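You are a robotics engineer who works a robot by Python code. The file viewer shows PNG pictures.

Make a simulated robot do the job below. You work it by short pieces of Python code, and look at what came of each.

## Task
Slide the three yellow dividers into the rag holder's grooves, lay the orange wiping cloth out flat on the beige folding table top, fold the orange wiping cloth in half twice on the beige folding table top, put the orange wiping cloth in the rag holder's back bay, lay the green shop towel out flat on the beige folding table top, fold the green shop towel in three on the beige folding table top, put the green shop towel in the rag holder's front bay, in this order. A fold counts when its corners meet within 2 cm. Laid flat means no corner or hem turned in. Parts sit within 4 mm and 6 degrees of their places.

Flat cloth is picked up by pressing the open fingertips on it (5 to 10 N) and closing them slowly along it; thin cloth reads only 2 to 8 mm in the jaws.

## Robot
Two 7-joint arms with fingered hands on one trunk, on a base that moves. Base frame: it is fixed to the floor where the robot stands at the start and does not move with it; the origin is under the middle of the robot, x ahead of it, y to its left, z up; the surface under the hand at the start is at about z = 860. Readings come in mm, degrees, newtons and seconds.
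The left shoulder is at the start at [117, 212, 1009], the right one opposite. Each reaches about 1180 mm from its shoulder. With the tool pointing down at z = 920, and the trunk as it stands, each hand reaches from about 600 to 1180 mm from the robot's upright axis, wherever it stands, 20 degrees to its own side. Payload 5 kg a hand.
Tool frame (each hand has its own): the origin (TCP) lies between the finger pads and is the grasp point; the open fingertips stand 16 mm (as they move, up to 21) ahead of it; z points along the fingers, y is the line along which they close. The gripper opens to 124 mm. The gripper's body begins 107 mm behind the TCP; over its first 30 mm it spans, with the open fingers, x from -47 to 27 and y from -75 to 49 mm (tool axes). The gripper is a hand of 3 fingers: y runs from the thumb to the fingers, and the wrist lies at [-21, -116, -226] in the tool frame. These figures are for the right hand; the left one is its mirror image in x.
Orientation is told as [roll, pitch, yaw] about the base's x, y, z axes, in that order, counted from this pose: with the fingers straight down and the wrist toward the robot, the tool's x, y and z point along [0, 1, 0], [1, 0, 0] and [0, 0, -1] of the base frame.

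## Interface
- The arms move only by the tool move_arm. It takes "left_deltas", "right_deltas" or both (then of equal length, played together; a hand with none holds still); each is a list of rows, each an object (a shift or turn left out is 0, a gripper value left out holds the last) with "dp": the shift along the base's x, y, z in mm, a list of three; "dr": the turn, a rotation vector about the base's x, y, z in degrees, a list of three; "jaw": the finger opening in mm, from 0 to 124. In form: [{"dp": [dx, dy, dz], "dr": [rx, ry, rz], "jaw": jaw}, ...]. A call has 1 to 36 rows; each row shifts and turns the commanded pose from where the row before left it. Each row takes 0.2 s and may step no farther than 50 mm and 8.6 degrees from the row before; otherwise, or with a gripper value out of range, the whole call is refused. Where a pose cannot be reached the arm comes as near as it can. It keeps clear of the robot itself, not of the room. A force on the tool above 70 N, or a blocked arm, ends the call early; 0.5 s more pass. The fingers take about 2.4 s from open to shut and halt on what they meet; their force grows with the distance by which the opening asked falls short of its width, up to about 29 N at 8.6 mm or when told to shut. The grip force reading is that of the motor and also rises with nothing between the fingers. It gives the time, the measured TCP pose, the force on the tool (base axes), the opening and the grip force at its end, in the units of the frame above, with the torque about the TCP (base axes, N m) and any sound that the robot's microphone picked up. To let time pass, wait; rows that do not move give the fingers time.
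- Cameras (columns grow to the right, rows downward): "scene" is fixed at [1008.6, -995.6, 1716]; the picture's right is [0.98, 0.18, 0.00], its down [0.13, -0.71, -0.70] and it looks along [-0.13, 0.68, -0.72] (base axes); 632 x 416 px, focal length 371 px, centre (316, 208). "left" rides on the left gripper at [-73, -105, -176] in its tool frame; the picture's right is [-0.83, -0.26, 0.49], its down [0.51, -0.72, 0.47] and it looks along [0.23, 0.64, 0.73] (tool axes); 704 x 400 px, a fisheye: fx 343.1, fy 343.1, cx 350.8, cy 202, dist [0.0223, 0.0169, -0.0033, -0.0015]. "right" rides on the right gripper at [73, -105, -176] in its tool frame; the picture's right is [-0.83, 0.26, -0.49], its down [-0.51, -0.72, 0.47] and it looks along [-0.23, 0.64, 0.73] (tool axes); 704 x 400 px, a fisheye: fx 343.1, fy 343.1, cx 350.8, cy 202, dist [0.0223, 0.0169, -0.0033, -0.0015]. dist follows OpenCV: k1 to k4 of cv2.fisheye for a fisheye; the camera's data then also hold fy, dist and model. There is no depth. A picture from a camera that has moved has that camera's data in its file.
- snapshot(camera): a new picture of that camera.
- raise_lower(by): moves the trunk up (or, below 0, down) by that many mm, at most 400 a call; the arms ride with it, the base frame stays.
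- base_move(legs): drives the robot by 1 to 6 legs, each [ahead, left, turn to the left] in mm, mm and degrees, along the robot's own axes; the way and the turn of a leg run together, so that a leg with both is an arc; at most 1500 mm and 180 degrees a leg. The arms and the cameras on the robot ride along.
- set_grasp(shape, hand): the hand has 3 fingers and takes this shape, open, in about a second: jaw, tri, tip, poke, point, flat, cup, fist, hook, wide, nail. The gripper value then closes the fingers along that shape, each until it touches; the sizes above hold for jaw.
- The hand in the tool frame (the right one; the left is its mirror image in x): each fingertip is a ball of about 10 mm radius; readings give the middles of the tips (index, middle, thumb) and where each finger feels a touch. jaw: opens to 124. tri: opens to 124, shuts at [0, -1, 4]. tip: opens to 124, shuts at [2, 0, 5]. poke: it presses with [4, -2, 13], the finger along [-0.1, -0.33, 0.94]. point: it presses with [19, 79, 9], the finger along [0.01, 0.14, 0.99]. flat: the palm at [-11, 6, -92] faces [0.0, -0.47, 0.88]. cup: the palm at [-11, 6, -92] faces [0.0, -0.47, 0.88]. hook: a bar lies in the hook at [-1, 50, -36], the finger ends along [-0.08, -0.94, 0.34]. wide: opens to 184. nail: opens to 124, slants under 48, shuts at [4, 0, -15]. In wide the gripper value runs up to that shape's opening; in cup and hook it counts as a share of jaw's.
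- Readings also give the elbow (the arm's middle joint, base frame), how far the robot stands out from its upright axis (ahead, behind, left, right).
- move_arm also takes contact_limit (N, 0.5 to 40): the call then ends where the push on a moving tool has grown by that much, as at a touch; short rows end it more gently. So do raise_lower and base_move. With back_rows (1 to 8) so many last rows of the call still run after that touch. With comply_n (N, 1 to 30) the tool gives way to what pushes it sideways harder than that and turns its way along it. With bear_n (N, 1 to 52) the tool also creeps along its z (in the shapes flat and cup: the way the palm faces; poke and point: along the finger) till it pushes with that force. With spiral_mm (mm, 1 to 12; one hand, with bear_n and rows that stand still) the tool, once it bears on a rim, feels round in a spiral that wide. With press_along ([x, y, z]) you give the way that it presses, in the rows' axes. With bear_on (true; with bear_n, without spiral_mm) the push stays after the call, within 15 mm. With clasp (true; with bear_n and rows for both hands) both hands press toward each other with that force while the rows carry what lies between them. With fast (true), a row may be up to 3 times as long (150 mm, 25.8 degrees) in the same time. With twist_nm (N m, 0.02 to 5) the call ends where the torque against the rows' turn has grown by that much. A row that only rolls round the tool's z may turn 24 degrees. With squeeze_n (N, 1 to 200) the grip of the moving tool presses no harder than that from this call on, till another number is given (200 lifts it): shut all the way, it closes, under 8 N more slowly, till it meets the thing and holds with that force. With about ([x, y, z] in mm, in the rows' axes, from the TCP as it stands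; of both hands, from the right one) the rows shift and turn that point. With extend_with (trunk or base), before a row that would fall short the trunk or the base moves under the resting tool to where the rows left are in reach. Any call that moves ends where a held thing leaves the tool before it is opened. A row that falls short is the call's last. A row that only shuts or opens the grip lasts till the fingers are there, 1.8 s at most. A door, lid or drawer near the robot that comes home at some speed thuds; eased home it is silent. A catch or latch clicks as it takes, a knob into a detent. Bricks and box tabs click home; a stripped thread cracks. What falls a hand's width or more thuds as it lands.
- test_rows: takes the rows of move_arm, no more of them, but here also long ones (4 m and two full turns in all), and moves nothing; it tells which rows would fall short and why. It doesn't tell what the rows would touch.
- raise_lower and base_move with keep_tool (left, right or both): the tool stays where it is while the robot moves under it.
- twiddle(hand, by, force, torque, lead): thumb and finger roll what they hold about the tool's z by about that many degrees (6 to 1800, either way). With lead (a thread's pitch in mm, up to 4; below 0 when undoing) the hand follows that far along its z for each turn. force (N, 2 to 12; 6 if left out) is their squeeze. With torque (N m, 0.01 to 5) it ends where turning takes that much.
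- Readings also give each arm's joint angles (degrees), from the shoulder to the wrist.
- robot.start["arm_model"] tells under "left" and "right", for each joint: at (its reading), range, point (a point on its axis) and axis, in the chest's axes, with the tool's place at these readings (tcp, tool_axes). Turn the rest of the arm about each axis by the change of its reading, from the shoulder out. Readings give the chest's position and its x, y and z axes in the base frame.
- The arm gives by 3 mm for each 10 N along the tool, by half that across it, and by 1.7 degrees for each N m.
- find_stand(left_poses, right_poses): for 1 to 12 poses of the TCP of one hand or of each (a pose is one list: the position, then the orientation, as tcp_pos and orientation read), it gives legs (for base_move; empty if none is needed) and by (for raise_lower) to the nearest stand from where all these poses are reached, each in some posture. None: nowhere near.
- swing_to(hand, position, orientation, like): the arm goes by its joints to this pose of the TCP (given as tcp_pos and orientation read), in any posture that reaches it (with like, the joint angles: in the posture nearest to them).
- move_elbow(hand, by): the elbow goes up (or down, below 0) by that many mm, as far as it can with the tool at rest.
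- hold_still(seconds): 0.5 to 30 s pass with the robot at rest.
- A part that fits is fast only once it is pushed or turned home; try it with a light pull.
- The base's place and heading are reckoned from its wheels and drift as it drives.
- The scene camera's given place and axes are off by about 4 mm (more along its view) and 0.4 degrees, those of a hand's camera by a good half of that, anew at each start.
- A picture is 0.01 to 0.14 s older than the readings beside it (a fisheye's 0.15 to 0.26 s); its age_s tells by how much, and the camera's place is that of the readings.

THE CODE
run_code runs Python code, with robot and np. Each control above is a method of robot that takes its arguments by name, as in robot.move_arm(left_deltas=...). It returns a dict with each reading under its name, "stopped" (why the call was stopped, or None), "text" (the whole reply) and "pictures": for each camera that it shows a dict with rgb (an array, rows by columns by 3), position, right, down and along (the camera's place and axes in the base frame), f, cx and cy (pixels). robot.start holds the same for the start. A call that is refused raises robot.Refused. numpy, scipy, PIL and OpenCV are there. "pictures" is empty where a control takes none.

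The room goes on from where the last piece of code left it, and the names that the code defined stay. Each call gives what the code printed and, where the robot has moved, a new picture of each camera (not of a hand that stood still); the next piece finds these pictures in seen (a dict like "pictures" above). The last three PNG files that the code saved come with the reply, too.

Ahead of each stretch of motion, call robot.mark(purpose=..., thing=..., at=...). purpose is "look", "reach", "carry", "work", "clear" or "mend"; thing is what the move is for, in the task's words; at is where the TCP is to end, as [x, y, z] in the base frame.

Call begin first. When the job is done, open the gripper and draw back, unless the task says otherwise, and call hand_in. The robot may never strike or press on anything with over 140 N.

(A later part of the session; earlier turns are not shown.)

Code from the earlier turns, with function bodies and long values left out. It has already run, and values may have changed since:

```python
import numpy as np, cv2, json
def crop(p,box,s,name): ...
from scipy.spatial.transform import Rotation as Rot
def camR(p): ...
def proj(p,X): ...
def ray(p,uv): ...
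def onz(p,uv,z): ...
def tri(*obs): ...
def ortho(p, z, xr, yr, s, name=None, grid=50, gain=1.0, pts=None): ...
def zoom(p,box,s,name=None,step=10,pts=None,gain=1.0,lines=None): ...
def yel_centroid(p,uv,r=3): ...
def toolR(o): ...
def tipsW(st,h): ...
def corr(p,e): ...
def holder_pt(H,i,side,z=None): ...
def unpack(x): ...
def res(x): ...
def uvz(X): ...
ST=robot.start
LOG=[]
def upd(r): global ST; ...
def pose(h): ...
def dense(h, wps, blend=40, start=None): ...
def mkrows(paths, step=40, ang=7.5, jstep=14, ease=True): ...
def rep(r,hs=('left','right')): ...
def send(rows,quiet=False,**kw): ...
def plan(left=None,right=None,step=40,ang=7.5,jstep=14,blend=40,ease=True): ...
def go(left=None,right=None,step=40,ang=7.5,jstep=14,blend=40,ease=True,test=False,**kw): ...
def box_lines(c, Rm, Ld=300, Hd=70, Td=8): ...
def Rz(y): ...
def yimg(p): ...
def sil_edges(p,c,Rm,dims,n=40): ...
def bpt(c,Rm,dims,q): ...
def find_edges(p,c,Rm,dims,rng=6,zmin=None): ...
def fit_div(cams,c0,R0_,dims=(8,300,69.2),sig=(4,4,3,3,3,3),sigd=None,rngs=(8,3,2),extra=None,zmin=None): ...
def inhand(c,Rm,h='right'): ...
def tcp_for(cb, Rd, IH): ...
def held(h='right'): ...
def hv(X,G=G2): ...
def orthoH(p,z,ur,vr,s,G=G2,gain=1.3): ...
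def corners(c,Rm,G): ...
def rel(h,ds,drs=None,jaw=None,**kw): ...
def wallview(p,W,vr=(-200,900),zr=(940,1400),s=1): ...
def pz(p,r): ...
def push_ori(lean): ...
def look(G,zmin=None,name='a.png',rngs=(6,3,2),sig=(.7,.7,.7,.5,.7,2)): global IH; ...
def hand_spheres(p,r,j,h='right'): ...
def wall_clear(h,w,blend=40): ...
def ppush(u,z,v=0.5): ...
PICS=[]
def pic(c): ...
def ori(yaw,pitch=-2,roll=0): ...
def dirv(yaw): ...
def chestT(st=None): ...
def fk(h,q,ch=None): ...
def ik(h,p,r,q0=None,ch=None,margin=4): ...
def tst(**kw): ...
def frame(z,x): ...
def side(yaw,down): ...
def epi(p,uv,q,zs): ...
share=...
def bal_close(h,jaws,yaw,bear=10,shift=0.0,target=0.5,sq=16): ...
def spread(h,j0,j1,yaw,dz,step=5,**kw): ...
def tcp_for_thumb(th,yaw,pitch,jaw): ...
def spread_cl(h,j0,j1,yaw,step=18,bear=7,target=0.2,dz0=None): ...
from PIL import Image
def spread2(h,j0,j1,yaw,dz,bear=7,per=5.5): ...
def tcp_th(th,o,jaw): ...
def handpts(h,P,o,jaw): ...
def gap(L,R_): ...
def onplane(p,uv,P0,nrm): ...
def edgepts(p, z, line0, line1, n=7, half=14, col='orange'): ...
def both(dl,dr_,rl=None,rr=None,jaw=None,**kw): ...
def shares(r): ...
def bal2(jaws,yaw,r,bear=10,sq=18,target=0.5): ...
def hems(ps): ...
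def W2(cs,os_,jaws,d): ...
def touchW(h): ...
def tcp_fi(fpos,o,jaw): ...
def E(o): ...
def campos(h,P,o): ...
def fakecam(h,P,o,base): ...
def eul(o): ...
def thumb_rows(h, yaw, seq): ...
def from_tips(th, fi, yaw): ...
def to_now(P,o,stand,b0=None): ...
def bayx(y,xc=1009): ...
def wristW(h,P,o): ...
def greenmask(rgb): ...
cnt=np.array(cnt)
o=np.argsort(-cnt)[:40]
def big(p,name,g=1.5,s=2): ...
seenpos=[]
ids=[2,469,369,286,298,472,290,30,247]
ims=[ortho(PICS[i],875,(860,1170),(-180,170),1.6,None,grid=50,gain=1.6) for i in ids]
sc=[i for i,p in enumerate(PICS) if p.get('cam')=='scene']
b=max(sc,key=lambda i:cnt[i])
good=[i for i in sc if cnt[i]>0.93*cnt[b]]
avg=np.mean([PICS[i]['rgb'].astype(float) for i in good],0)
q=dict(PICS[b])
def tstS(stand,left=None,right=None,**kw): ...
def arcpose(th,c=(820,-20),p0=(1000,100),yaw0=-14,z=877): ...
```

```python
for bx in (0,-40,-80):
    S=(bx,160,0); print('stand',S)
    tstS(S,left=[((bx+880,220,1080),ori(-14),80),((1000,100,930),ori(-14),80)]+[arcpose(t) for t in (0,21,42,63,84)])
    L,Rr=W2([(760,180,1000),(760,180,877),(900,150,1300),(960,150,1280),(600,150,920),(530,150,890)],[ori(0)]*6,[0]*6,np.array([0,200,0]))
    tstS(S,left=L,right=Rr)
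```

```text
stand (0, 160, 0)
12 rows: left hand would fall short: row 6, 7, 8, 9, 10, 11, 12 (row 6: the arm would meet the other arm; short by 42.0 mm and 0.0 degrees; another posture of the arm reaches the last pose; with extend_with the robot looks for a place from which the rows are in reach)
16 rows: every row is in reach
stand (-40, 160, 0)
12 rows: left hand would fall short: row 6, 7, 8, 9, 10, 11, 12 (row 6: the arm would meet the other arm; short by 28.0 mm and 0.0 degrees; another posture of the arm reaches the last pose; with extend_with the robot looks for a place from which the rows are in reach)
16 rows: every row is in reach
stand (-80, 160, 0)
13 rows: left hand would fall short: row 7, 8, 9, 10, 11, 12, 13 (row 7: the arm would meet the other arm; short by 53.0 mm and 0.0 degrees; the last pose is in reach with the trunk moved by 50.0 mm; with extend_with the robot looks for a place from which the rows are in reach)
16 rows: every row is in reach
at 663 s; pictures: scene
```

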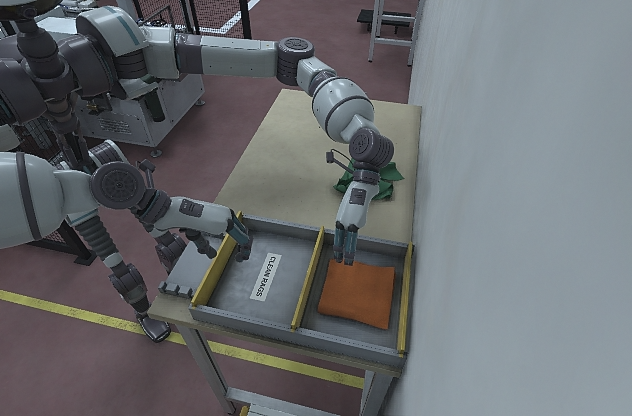

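```python
for S in [(0,160,0),(-30,160,0),(-30,110,0)]:
    bx,by=S[:2]; print('stand',S)
    L=[((bx+880,by+60,1080),ori(-14),80),((1000,100,930),ori(-14),80)]+[arcpose(t) for t in (0,21,42,63,84)]
    tstS(S,left=L,right=[((bx+700,by-330,1080),ori(0),46)]*len(L))
print(wristW('left',*arcpose(84)[:2]), wristW('left',*arcpose(0)[:2]))
print(ST['left_elbow'] if 'left_elbow' in ST else [k for k in ST])
```

```text
stand (0, 160, 0)
12 rows: every row is in reach
stand (-30, 160, 0)
12 rows: every row is in reach
stand (-30, 110, 0)
12 rows: every row is in reach
[ 657.4   62.4 1098.8] [ 884.9  150.3 1098.8]
[731.8, 97.8, 1204.5]
at 663 s; pictures: scene
```

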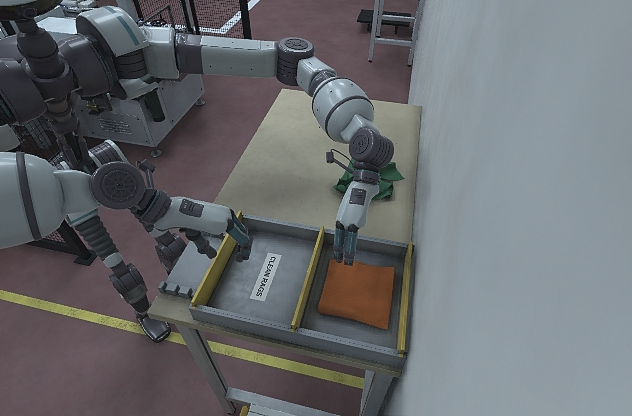

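```python
S=(0,150,0)
Lr=to_now((860,210,1070),ori(-14),S); Rr=to_now((700,-170,1080),ori(0),S)
PL,oL=pose('left'); PR,oR=pose('right')
Lw=[(PL+[-10,0,50],oL,45),(Lr[0],Lr[1],80)]; Rw=[(PR+(Rr[0]-PR)*0.15,oR,44),(Rr[0],Rr[1],46)]
print(Lr[0],Rr[0])
r=tst(left=Lw,right=Rw)
if 'every row' in r['text']:
    robot.mark(purpose='reach',thing='green shop towel',at=[860,210,1070])
    go(left=Lw,right=Rw)
    b=np.array(ST['robot x, y, heading']); dth=S[2]-b[2]
    al=Rot.from_euler('z',-(b[2]+dth/2),degrees=True).apply([S[0]-b[0],S[1]-b[1],0]); print(al,dth)
    r=upd(robot.base_move(legs=[[float(al[0]),float(al[1]),float(dth)]])); rep(r); print(r['robot x, y, heading'])
    upd(robot.hold_still(seconds=0.5))
    pl=pic('left'); pr=pic('right'); ps=pic('scene')
    ims=[ortho(p,862,(860,1170),(-180,170),1.8,None,grid=50,gain=1.5) for p in (pl,pr,ps,PICS[286])]
    Image.fromarray(np.vstack([np.hstack(ims[0:2]),np.hstack(ims[2:4])])).save('a.png')
```

```text
[ 896.9 -584.5 1070. ] [ 569.2 -834.8 1080. ]
10 rows: every row is in reach
left [897.5, -582.3, 1069.7] [-0.1, -2.0, -44.0] F [-0.6, 1.1, 0.8] T [0.0, -0.02, 0.03] w 78.8 g 0.2
right [570.8, -835.3, 1078.3] [0.3, -2.0, -29.9] F [0.1, 0.1, 0.0] T [0.02, 0.01, 0.02] w 44.7 g 0.0
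  | left joints allow a turn about the tool's z of: [150.0, -160.0] / right joints allow a turn about the tool's z of: [320.0, -30.0] / stops so far: 1
[-209.1  316.1    0. ] 29.8
left [859.7, 202.5, 1069.7] [0.1, -2.0, -14.5] F [0.8, -0.2, 0.1] T [0.0, -0.02, 0.0] w 79.3 g 0.1
right [700.5, -177.4, 1079.0] [0.2, -1.9, -0.4] F [0.1, -0.8, -0.8] T [0.02, -0.03, 0.0] w 44.7 g 0.1
  | stops so far: 1
[0.1, 140.6, -0.2]
at 669 s; pictures: scene, right, left, a.png
```

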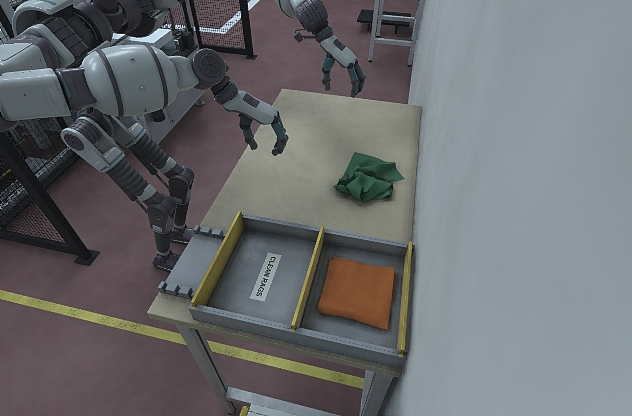

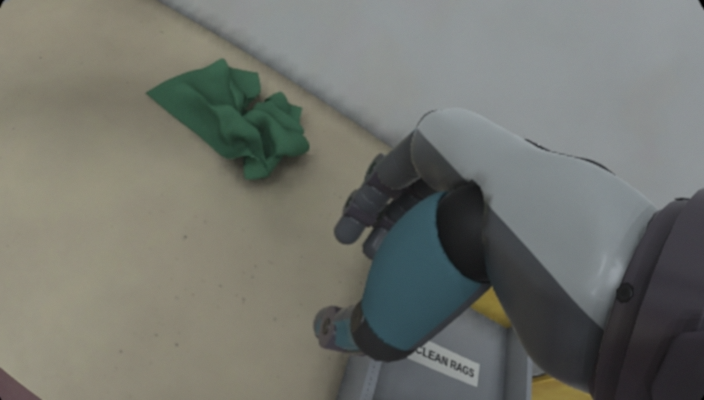

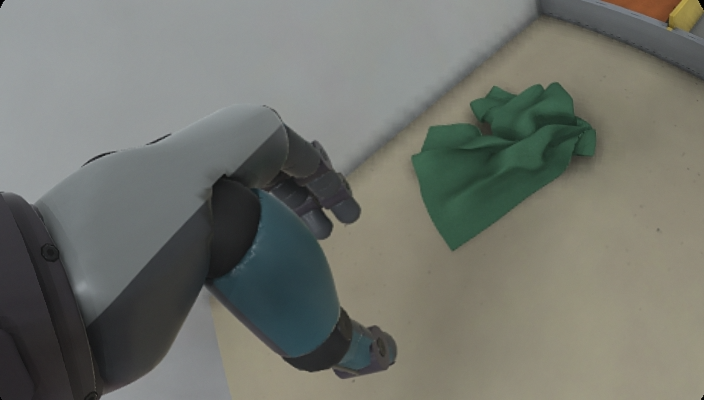

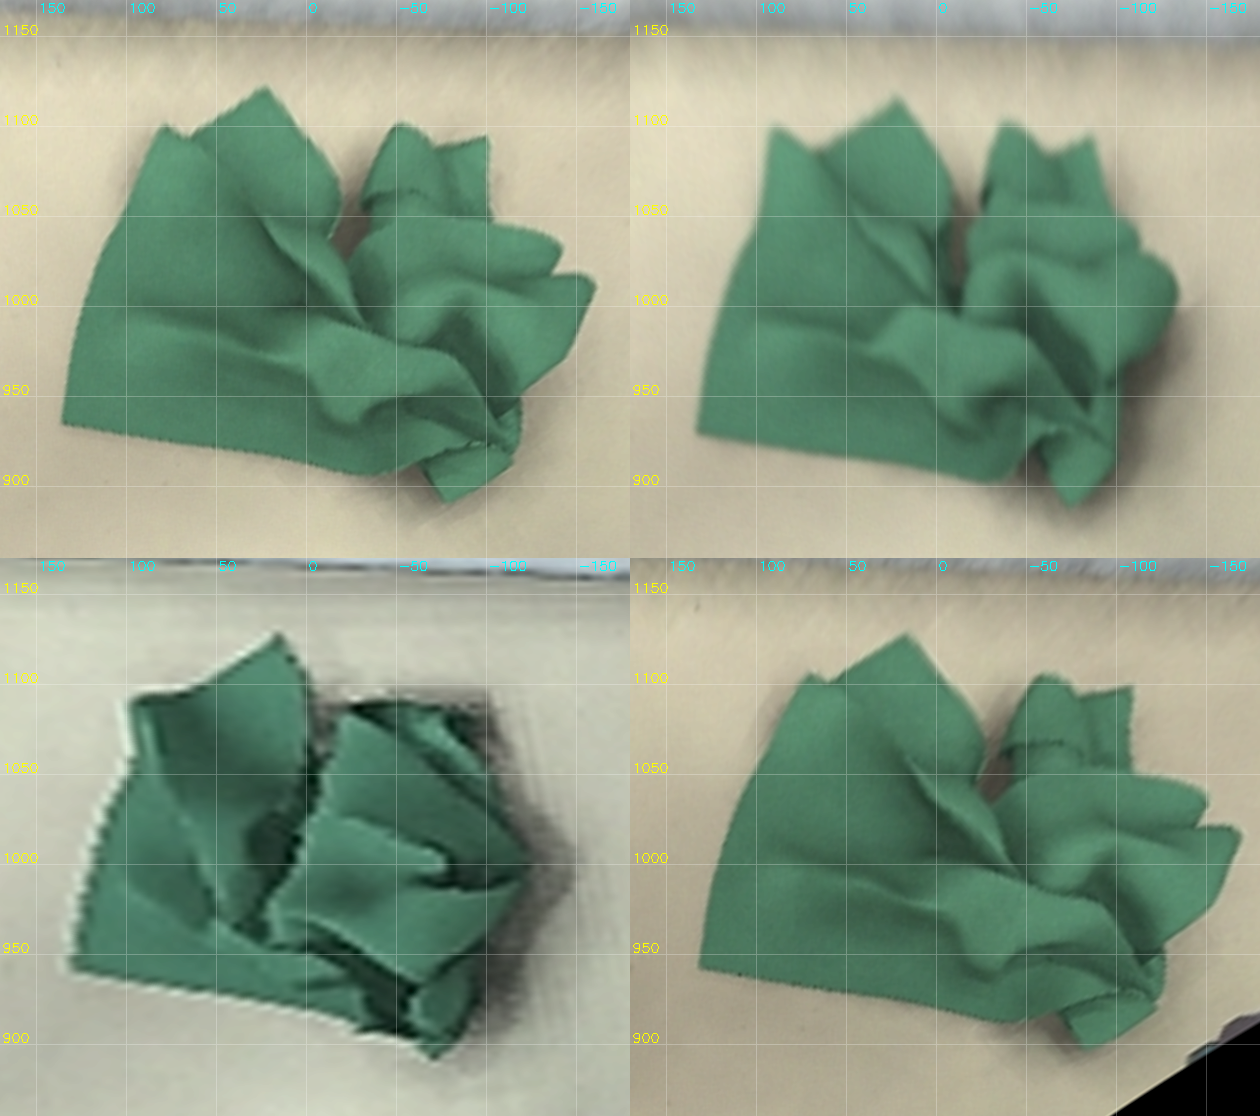

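```python
W=[((975,110,960),ori(-15),76),((998,95,884),ori(-15),76)]
r=tst(left=W)
assert 'every row' in r['text']
robot.mark(purpose='reach',thing='green shop towel',at=[998,95,876])
go(left=W)
for k in range(5):
    r=rel('left',[[0,0,0]]*2,bear_n=5,quiet=True); F=r.get('left_mean force') or r['left_force']; print(r['left_tcp_pos'],F)
    if F[2]>3: break
print(share(r,'left'),touchW('left'))
P0,o0=pose('left'); c=np.array([820,-20,P0[2]])
ths=84*(0.5-0.5*np.cos(np.linspace(0,np.pi,19)))
Ps=[c+Rot.from_euler('z',t,degrees=True).apply(P0-c) for t in ths]
ds=np.diff(Ps,axis=0); drs=[[0,0,d] for d in np.diff(ths)]
robot.mark(purpose='work',thing='green shop towel',at=[float(v) for v in Ps[-1]])
r=rel('left',ds,drs=drs,bear_n=5)
upd(robot.hold_still(seconds=0.5))
pl=pic('left'); pr=pic('right'); ps=pic('scene')
ims=[ortho(p,862,(620,1080),(-80,400),1.4,None,grid=50,gain=1.5) for p in (pl,pr,ps)]
Image.fromarray(np.hstack(ims[1:])).save('a.png'); Image.fromarray(ims[0]).save('b.png')
```

```text
9 rows: every row is in reach
left [996.9, 92.6, 884.1] [-0.3, -1.9, -15.1] F [0.8, -0.7, 0.4] T [0.03, -0.01, -0.01] w 77.3 g 0.1
  | left joints allow a turn about the tool's z of: [50.0, -70.0] / stops so far: 1
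[996.1, 92.6, 878.4] [-0.2, -0.09, 0.08]
[996.3, 93.0, 877.5] [0.38, 0.33, 1.93]
[996.0, 92.5, 877.3] [0.1, 0.37, 4.88]
(np.float64(0.079213606930902), np.float64(96.253389725673), np.float64(4.88)) [None, None, array([942.6, 102.6, 859.6])]
left [727.6, 167.6, 877.1] [-0.5, -1.6, 69.4] F [1.5, 0.6, 5.9] T [-0.29, 0.08, 0.08] w 76.5 g 0.0
  | left joints allow a turn about the tool's z of: [120.0, -30.0] / stops so far: 1
at 678 s; pictures: scene, left, a.png, b.png
```

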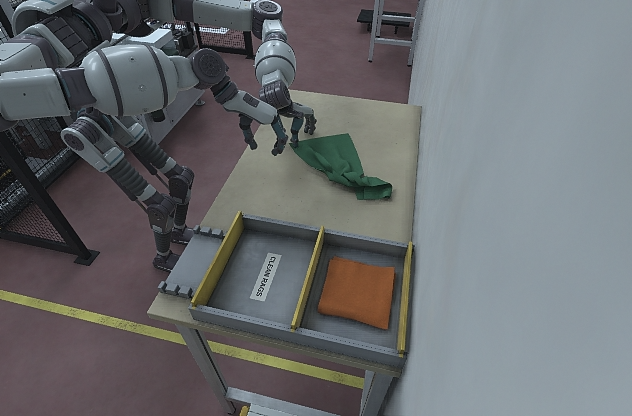

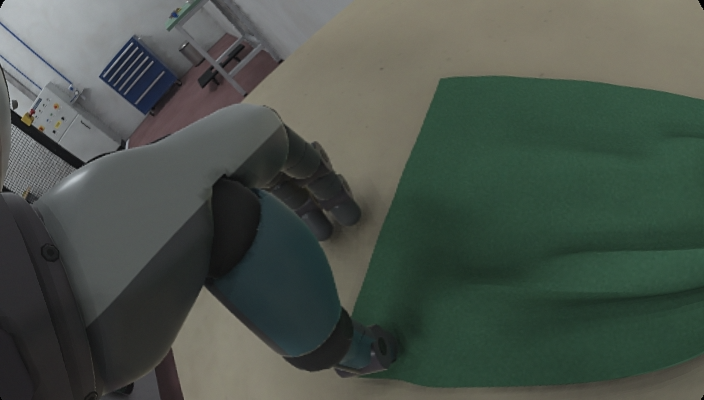

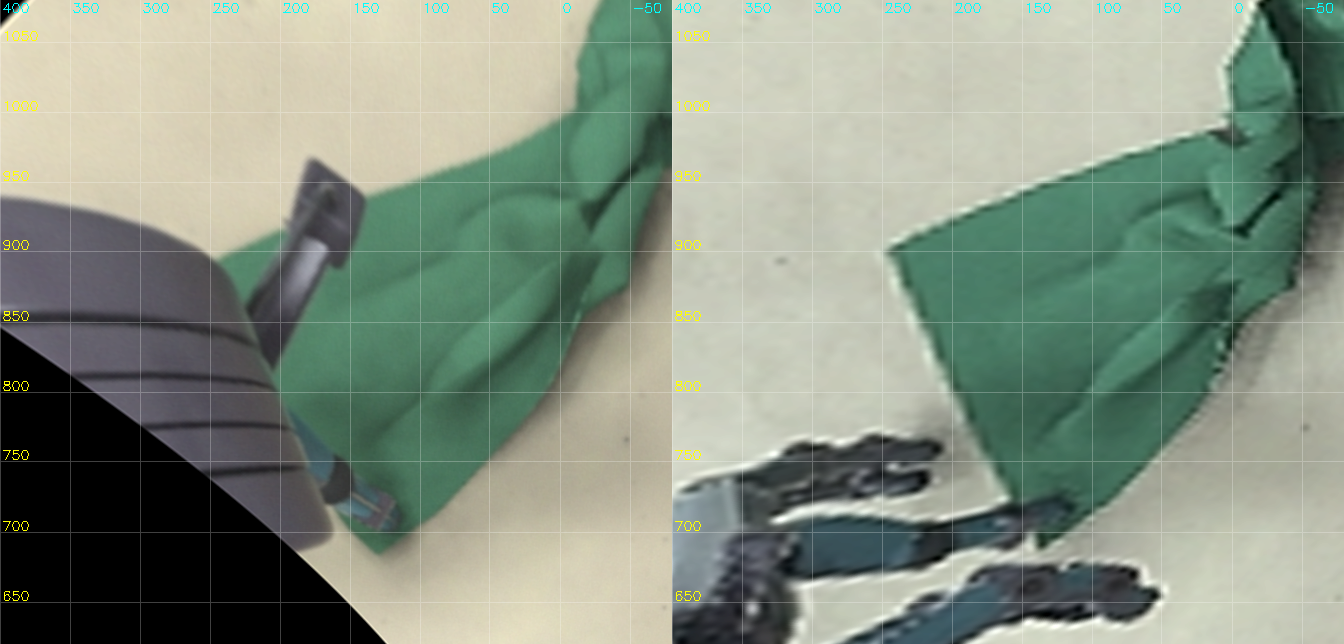

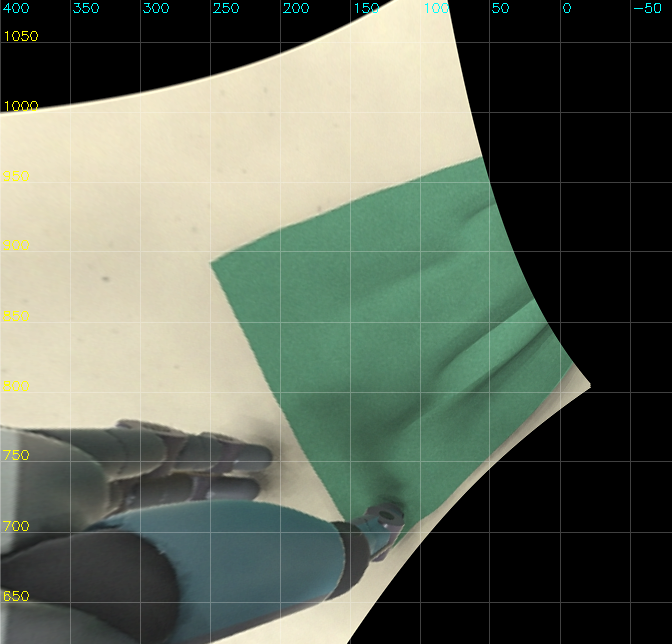

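```python
for i,r in enumerate(LOG):
    try:
        if r['left_force'][2]>3 and r['right_force'][2]>3 and abs(r['left_width']-r['right_width'])<5 and r['left_tcp_pos'][2]<890:
            print(i,r.get('clock'),r['left_tcp_pos'],r['left_orientation'],r['left_width'],r['left_force'][2],r['left_grasp_force'],'|',r['right_tcp_pos'],r['right_orientation'],r['right_width'],r['right_force'][2],r['right_grasp_force'])
    except Exception as e: pass
A=np.array([687,131.]); B=np.array([893,250.]); eh=(B-A)/np.linalg.norm(B-A); eb=np.array([eh[1],-eh[0]])
oRg=ori(-42,-1); oLg=ori(-70,-1)
PRg=tcp_th([*(A+26*eh+14*eb),874],oRg,46); PLg=tcp_th([*(B-24*eh+14*eb),874],oLg,46); print(PRg,PLg)
PL,oL=pose('left'); PR,oR=pose('right')
Lw=[(PL+[0,0,45],oL,70),((800,260,950),ori(0),50),(PLg+[0,0,45],oLg,46),(PLg+[0,0,8],oLg,46)]
Rw=[(PR+[0,5,-5],oR,46),((705,-90,1020),ori(-10),46),(PRg+[0,-15,55],oRg,46),(PRg+[0,0,8],oRg,46)]
r=tst(left=Lw,right=Rw)
```

```text
58 175.6 [961.0, 470.6, 877.6] [0.1, -1.6, -0.2] 28.3 3.7 0.1 | [961.2, 183.4, 877.4] [0.2, -1.9, 0.0] 31.1 3.2 0.1
61 184.0 [686.1, 472.2, 875.7] [-0.4, -1.9, -0.1] 7.1 6.5 15.4 | [682.3, 178.9, 875.1] [0.2, -2.1, 0.0] 7.3 6.2 15.9
144 345.2 [931.3, 289.2, 881.6] [0.0, -9.4, -27.7] 6.5 7.8 0.1 | [876.7, 140.8, 879.8] [-0.2, -2.2, 19.9] 4.5 4.8 0.3
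145 346.7 [931.6, 288.9, 881.5] [0.0, -9.4, -27.7] 7.4 7.9 0.1 | [872.0, 125.8, 880.6] [-0.1, -8.0, 19.8] 4.6 3.2 1.1
149 355.0 [931.4, 289.0, 879.8] [0.0, -9.5, -27.9] 7.0 7.0 0.1 | [868.5, 118.5, 879.2] [0.4, -12.1, 20.1] 6.2 5.6 0.0
151 358.4 [964.4, 152.7, 882.7] [0.1, -14.1, -59.8] 7.3 4.8 0.1 | [870.3, 118.3, 877.3] [0.3, -12.2, 20.0] 6.4 4.8 0.3
152 360.2 [991.9, 169.4, 882.7] [-0.1, -14.1, -59.8] 7.9 3.4 0.0 | [870.6, 118.6, 877.3] [0.4, -12.2, 19.9] 5.8 6.3 0.5
154 363.6 [993.8, 171.1, 883.3] [0.1, -14.0, -59.8] 7.5 3.3 0.0 | [880.8, 128.9, 881.1] [-4.9, 1.7, 20.1] 10.0 10.4 0.2
158 370.5 [947.8, 303.7, 883.9] [0.1, -19.7, -68.2] 6.4 7.1 0.1 | [878.0, 130.2, 881.9] [-5.0, 1.8, 20.3] 8.9 9.0 0.0
160 374.1 [948.6, 303.9, 884.6] [0.1, -19.7, -68.2] 8.1 7.0 0.2 | [995.3, 232.4, 885.5] [0.2, -13.6, 20.1] 7.1 4.5 0.1
194 461.7 [826.5, 489.2, 875.4] [0.2, -0.1, -2.0] 47.5 10.5 0.1 | [820.3, 196.5, 876.6] [0.1, -0.1, -1.8] 48.7 9.7 7.3
196 465.6 [826.7, 488.6, 875.3] [0.0, 0.2, -2.0] 26.4 8.8 1.5 | [820.6, 196.7, 876.2] [0.3, -0.5, -1.6] 25.9 7.8 1.6
197 467.3 [826.9, 488.9, 874.3] [-0.2, 0.0, -2.0] 13.3 10.8 4.9 | [818.2, 198.1, 874.4] [0.2, -1.3, -2.2] 12.7 11.2 4.4
198 469.4 [826.4, 488.9, 875.7] [-0.1, 0.4, -2.0] 6.9 9.4 18.0 | [819.2, 195.4, 875.3] [0.1, -1.3, -2.3] 5.9 9.1 18.0
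227 524.3 [860.5, 469.5, 884.1] [0.3, 14.1, -82.2] 39.5 3.4 0.1 | [889.8, 176.6, 884.8] [0.2, -13.8, -2.1] 40.3 8.1 0.0
228 526.6 [873.0, 511.7, 884.3] [-0.1, 13.8, -91.4] 40.4 3.7 0.1 | [890.0, 176.5, 883.4] [0.2, -13.7, -2.1] 40.7 5.8 0.1
230 528.8 [881.0, 521.4, 884.2] [-0.3, 13.8, -94.6] 39.7 7.6 0.1 | [889.2, 176.9, 884.5] [0.3, -13.8, -2.1] 41.4 6.7 0.2
[741.  109.9 878.6] [890.5 194.9 878.6]
23 rows: every row is in reach
at 678 s; pictures: scene
```

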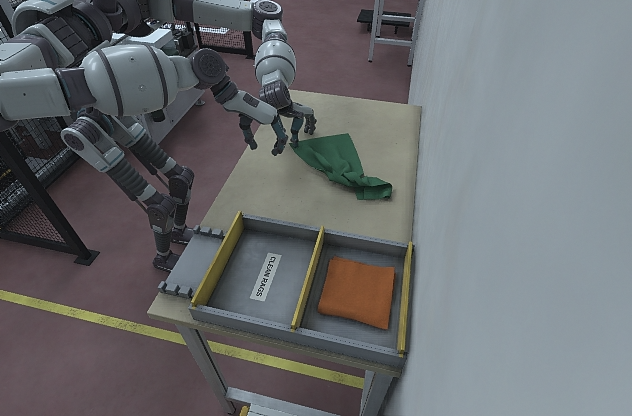

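```python
oRg=ori(-42,-0.7); oLg=ori(-70,0)
Lw=[(PL+[0,0,45],oL,70),((800,250,945),ori(0),50),(PLg+[0,0,40],oLg,46),(PLg+[0,0,5],oLg,46)]
Rw=[(PR+[0,5,-5],oR,46),((705,-90,1020),ori(-10),46),(PRg+[0,-15,50],oRg,46),(PRg+[0,0,5],oRg,46)]
r=tst(left=Lw,right=Rw); assert 'every row' in r['text']
robot.mark(purpose='reach',thing='green shop towel',at=[float(v) for v in PLg])
go(left=Lw,right=Rw)
upd(robot.hold_still(seconds=0.5))
pl=pic('left'); pr=pic('right'); ps=pic('scene')
pts=np.vstack([tipsW(ST,'left'),tipsW(ST,'right')]); print(pts.round(1))
ims=[ortho(p,862,(660,960),(40,290),2.4,None,grid=20,gain=1.6,pts=pts) for p in (pl,pr)]
Image.fromarray(np.hstack(ims)).save('a.png')
```

```text
23 rows: every row is in reach
left [889.9, 194.3, 879.8] [0.4, 0.0, -70.2] F [0.7, -0.5, 0.3] T [0.03, -0.01, 0.0] w 46.6 g 0.0
right [741.7, 110.1, 884.5] [-0.1, -0.6, -42.1] F [-0.4, 0.4, -0.2] T [0.04, 0.01, 0.0] w 44.7 g 0.0
  | left joints allow a turn about the tool's z of: [50.0, -30.0] / right joints allow a turn about the tool's z of: [250.0, -90.0] / stops so far: 1
[[893.3 160.9 874.8]
 [915.7 169.6 875. ]
 [878.6 227.6 876.6]
 [771.3  95.3 879.5]
 [755.3  76.6 879.5]
 [716.8 132.5 880.8]]
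at 684 s; pictures: scene, right, left, a.png
```

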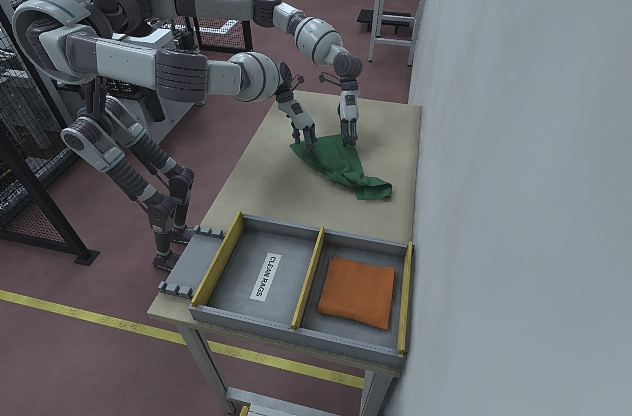

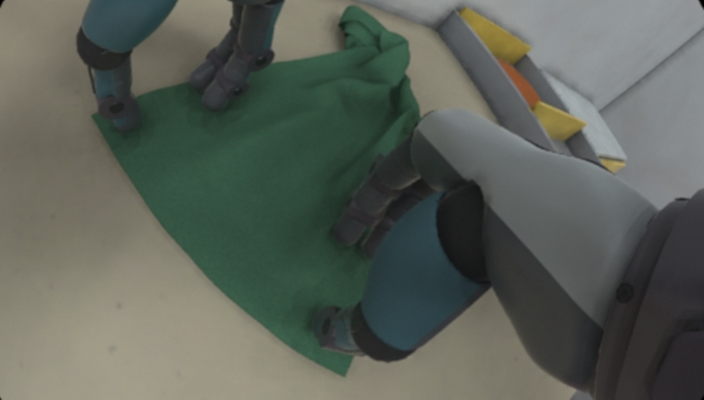

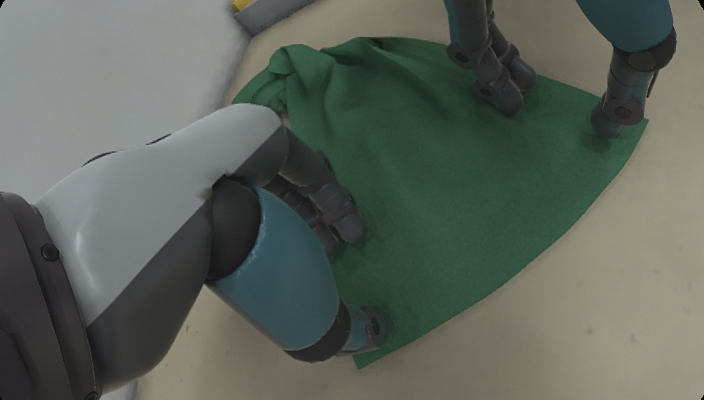

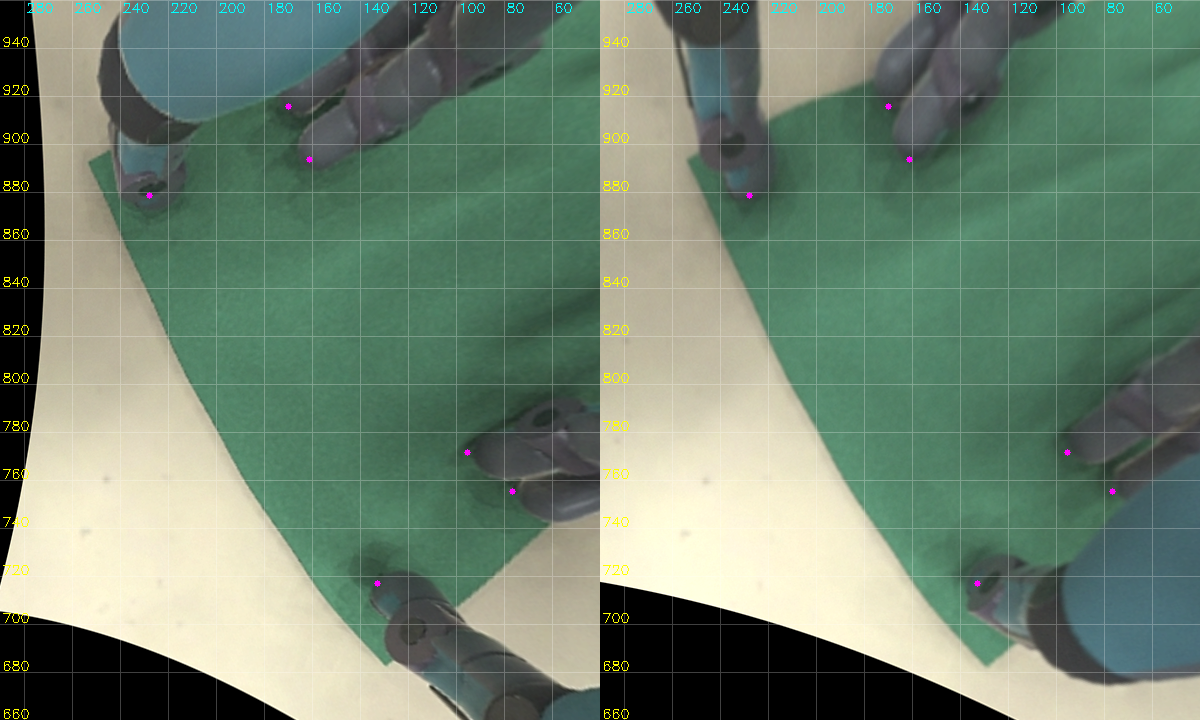

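```python
def press2(bear=9,n=6):
    for k in range(n):
        r=both([[0,0,0]]*2,[[0,0,0]]*2,bear_n=bear,quiet=True)
        F=[(r.get(h+'_mean force') or r[h+'_force'])[2] for h in ('left','right')]
        if min(F)>0.6*bear: break
    return r
def bal2b(jaws,r,bear=10,sq=18,target=0.5):
    j0=jaws[0]; sh=shares(r)
    for j in jaws[1:]:
        n={h:Rot.from_euler('z',ST[h+'_orientation'][2],degrees=True).apply([0,1,0]) for h in sh}
        dp={h:float(np.clip(np.degrees((target-np.clip(sh[h][0],0,1))*2.2/max(sh[h][1],30)),-1.2,1.2)) for h in sh}
        k=max(2,int(round((j0-j)/4))); js=list(np.linspace(j0,j,k+1)[1:])+[j]; Z0=[[0,0,0]]*(k+1)
        r=both(Z0,Z0,[(n['left']*dp['left']).tolist()]+[[0,0,0]]*k,[(n['right']*dp['right']).tolist()]+[[0,0,0]]*k,jaw=js,bear_n=bear,squeeze_n=sq,quiet=True)
        print('jaw',j); sh=shares(r); j0=j
    return r
robot.mark(purpose='reach',thing='green shop towel',at=[890,194,875])
r=press2(9)
r=bal2b([46,26,12,0],r,bear=9,sq=18)
upd(robot.hold_still(seconds=0.5))
pl=pic('left'); pr=pic('right')
a=zoom(pl,(230,150,470,400),3,None,step=0,gain=1.8); b=zoom(pr,(234,150,474,400),3,None,step=0,gain=1.8)
Image.fromarray(np.hstack([a,b])).save('a.png'); print(touchW('left'),touchW('right'))
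```

```text
left w 47.1 g 0.0 share 0.48 F 7.1 pitch -0.2 mid [891.1 197.1 872.5] z [871.8 871.5 873.4]
  right w 45.8 g 0.1 share -0.11 F 6.7 pitch -0.4 mid [740.3 109.5 873.4] z [872.5 872.9 874.1]
jaw 26
  left w 22.1 g 2.6 share 0.46 F 8.1 pitch -0.5 mid [894.1 191.8 872.4] z [871.8 870.4 873.7]
  right w 23.3 g 1.8 share 0.51 F 8.1 pitch 0.3 mid [742.3 107.7 872.3] z [870.8 870.9 873.7]
jaw 12
  left w 10.9 g 2.7 share 0.28 F 8.6 pitch -0.3 mid [893.4 193.2 872.1] z [871.3 871.3 872.8]
  right w 12.1 g 6.6 share 0.80 F 7.8 pitch 0.2 mid [744.6 107.2 873. ] z [871.8 871.9 874.1]
jaw 0
  left w 6.5 g 18.2 share 0.86 F 9.7 pitch 0.4 mid [893.1 193.1 872.3] z [870.3 871.9 873.4]
  right w 8.2 g 17.9 share 0.27 F 9.0 pitch -1.1 mid [743.6 108.1 873. ] z [871.8 872.1 874.1]
[None, None, None] [array([760.6, 112.7, 861. ]), None, array([738.9, 121.9, 859.8])]
at 693 s; pictures: scene, right, left, a.png
```

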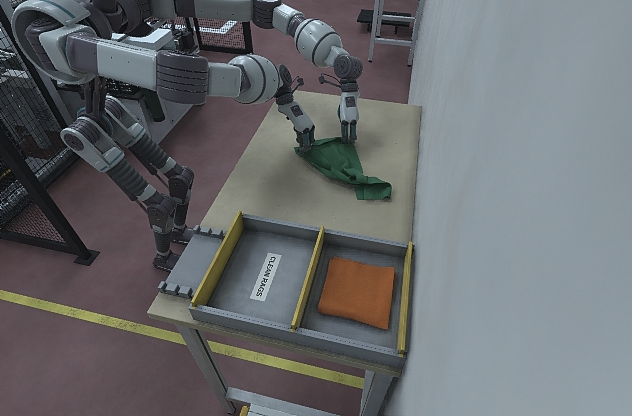

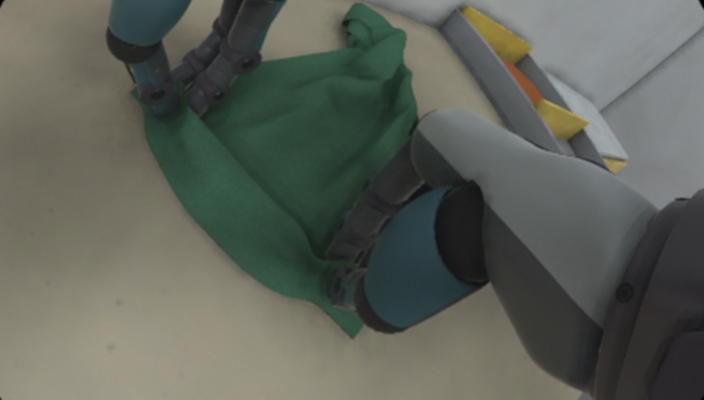

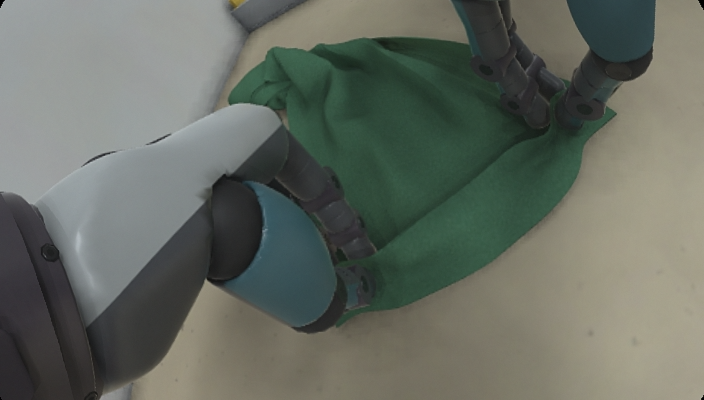

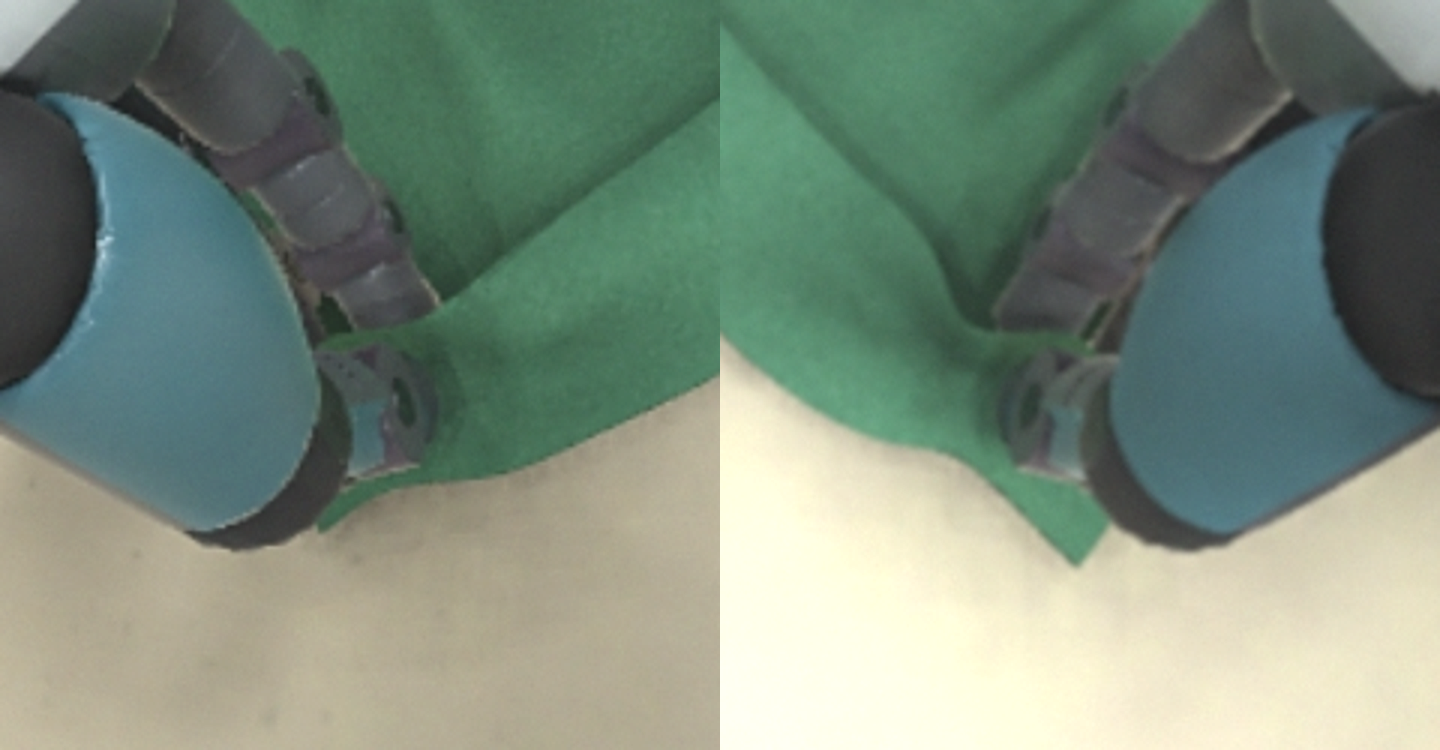

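```python
PL,oL=pose('left'); PR,oR=pose('right'); c0=(PL+PR)/2; d0=PL-PR; d0[2]=0; sep=np.linalg.norm(d0); a0=np.degrees(np.arctan2(d0[1],d0[0])); print(sep,a0)
def pairW(c,ang,sep,yl,yr,pit,jaw=0):
    d=sep*np.array([np.cos(np.radians(ang)),np.sin(np.radians(ang)),0]); c=np.array(c,float)
    return (c+d/2,ori(yl,pit),jaw),(c-d/2,ori(yr,pit),jaw)
K=[pairW(c0+[0,0,60],a0,sep,-70,-42,0),pairW((880,130,1080),a0+25,sep+1,-45,-18,-1),pairW((960,125,1320),90,sep+3,-8,12,-2)]
Lw=[k[0] for k in K]; Rw=[k[1] for k in K]
r=tst(left=Lw,right=Rw); assert 'every row' in r['text']
robot.mark(purpose='work',thing='green shop towel',at=[960,212,1320])
r=both([[0,0,4],[0,0,8],[0,0,10]],[[0,0,4],[0,0,8],[0,0,10]],squeeze_n=18)
if min(r['left_width'],r['right_width'])>2.5:
    r=go(left=Lw,right=Rw,step=32,squeeze_n=18)
upd(robot.hold_still(seconds=1.0))
pl=pic('left'); pr=pic('right'); ps=pic('scene')
zoom(ps,(280,0,440,220),4.5,'a.png',gain=1.6,step=20)
```

```text
169.94660926302714 28.887599670895682
15 rows: every row is in reach
left [892.0, 195.3, 890.0] [0.2, 0.7, -70.1] F [0.9, 0.3, 1.2] T [0.02, 0.02, 0.01] w 6.0 g 17.8
right [743.7, 109.4, 890.8] [-0.1, -1.1, -42.2] F [-0.2, 0.3, -0.6] T [-0.01, 0.04, 0.01] w 5.3 g 18.1
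  | left joints allow a turn about the tool's z of: [50.0, -110.0] / right joints allow a turn about the tool's z of: [250.0, -90.0] / stops so far: 1
left [959.3, 211.0, 1320.0] [0.0, -1.7, -8.4] F [0.1, -0.2, -0.6] T [0.0, -0.03, -0.03] w 6.0 g 18.1
right [956.3, 39.0, 1320.5] [0.3, -1.8, 11.8] F [-0.1, 0.8, 0.2] T [0.02, 0.02, -0.01] w 4.5 g 17.8
  | left joints allow a turn about the tool's z of: [60.0, -80.0] / right joints allow a turn about the tool's z of: [70.0, -10.0] / stops so far: 1
at 699 s; pictures: scene, right, left, a.png
```

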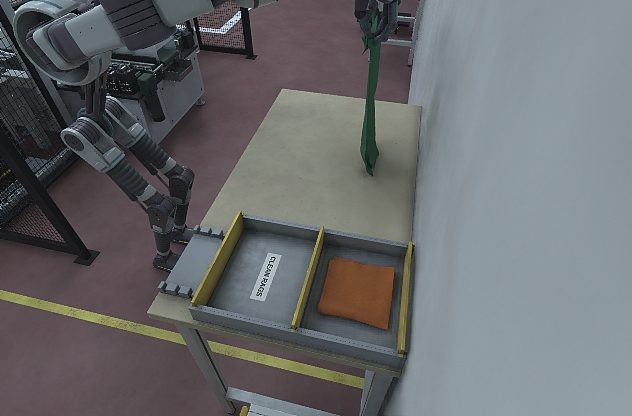

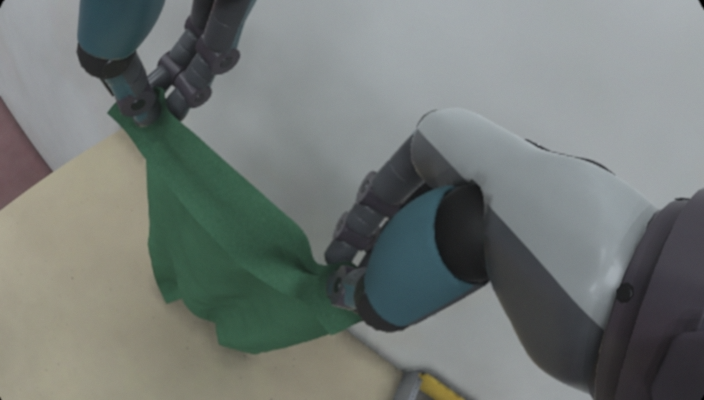

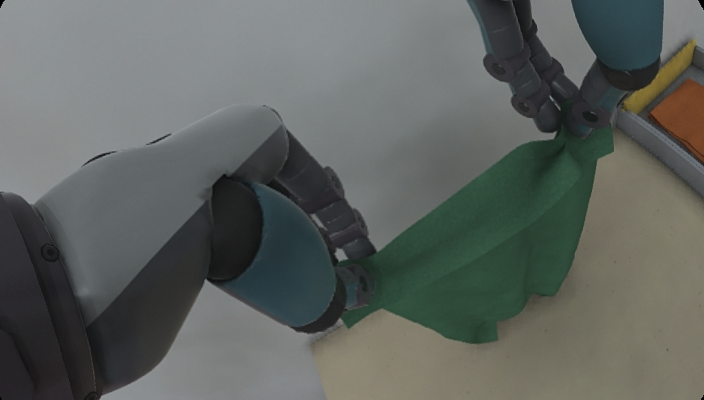

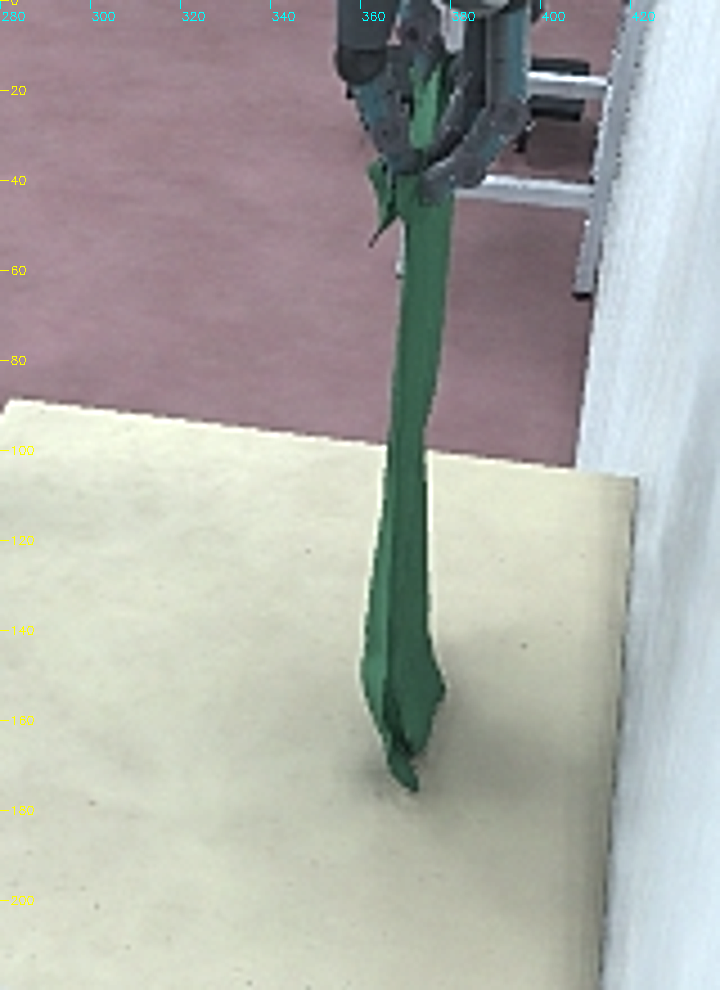

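```python
zoom(pl,(380,200,620,370),5,'a.png',gain=2.0,step=20); zoom(pr,(120,200,360,370),5,'b.png',gain=2.0,step=20)
print(onz(ps,(372.5,175.5),861))
```

```text
[1017.3   11.6  861. ]
at 699 s; pictures: a.png, b.png
```

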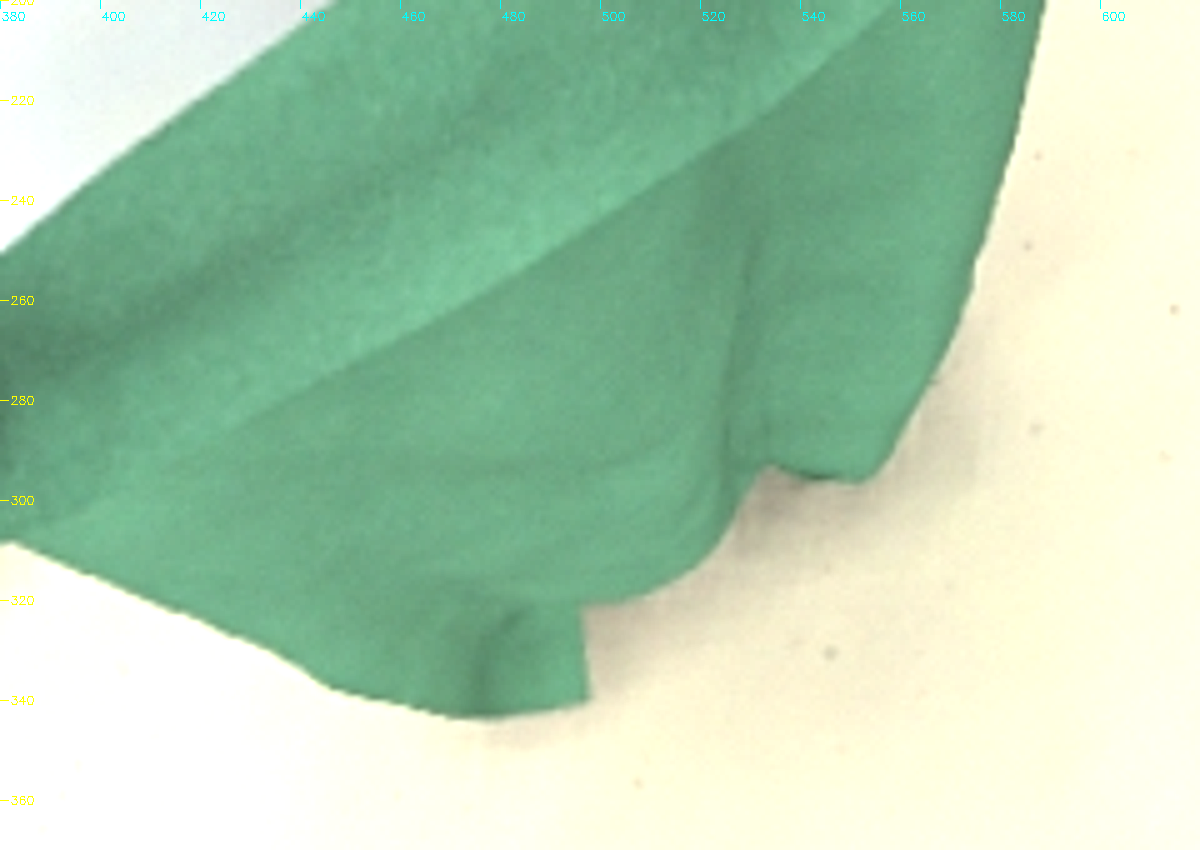

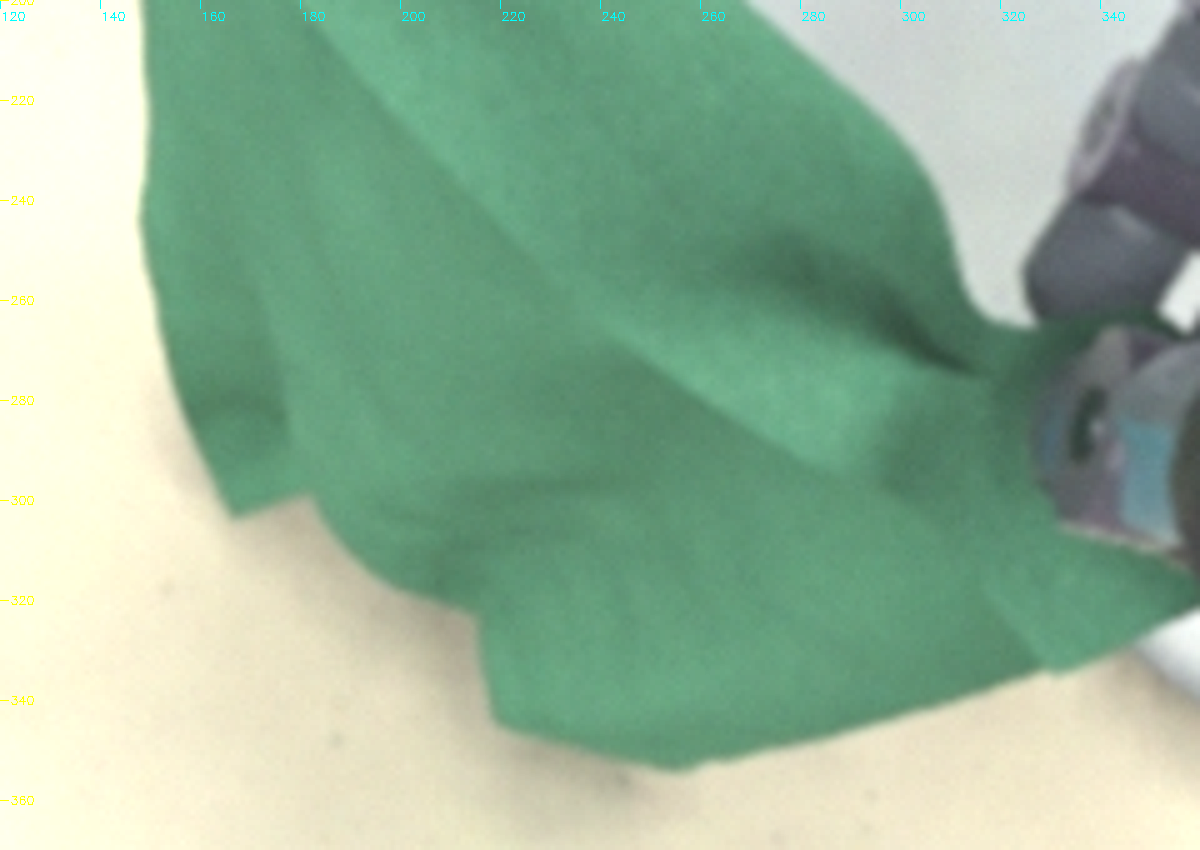

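```python
print(tri((pl,(498.5,340)),(pr,(166.5,304))))
print(tri((pl,(552,297)),(pr,(219,344.5))))
for uv in [(498.5,340),(476,343),(552,297),(520,310)]: print(uv,onz(pl,uv,862))
print(tipsW(ST,'left'))
L,Rr=W2([(1040,125,1400),(1060,125,1390),(1060,125,1350),(600,125,900),(520,125,890)],[ori(0)]*5,[0]*5,np.array([0,174,0]))
tst(left=L,right=Rr,step=100)
# table edges in the present frame
ortho(ps,860.5,(450,1200),(-350,600),1.2,'a.png',grid=50,gain=1.3)
```

```text
(array([966.6, 171.7, 863.2]), [0.2, 0.2])
(array([966. ,  55.2, 884.6]), [0.4, 0.4])
(498.5, 340) [967.3 171.7 862. ]
(476, 343) [986.4 207.8 862. ]
(552, 297) [971.4  51.3 862. ]
(520, 310) [988.8 110.4 862. ]
[[ 971.7  200.5 1315.4]
 [ 973.1  225.6 1316.8]
 [ 954.8  211.1 1317.4]]
11 rows: every row is in reach
at 699 s; pictures: scene, a.png
```

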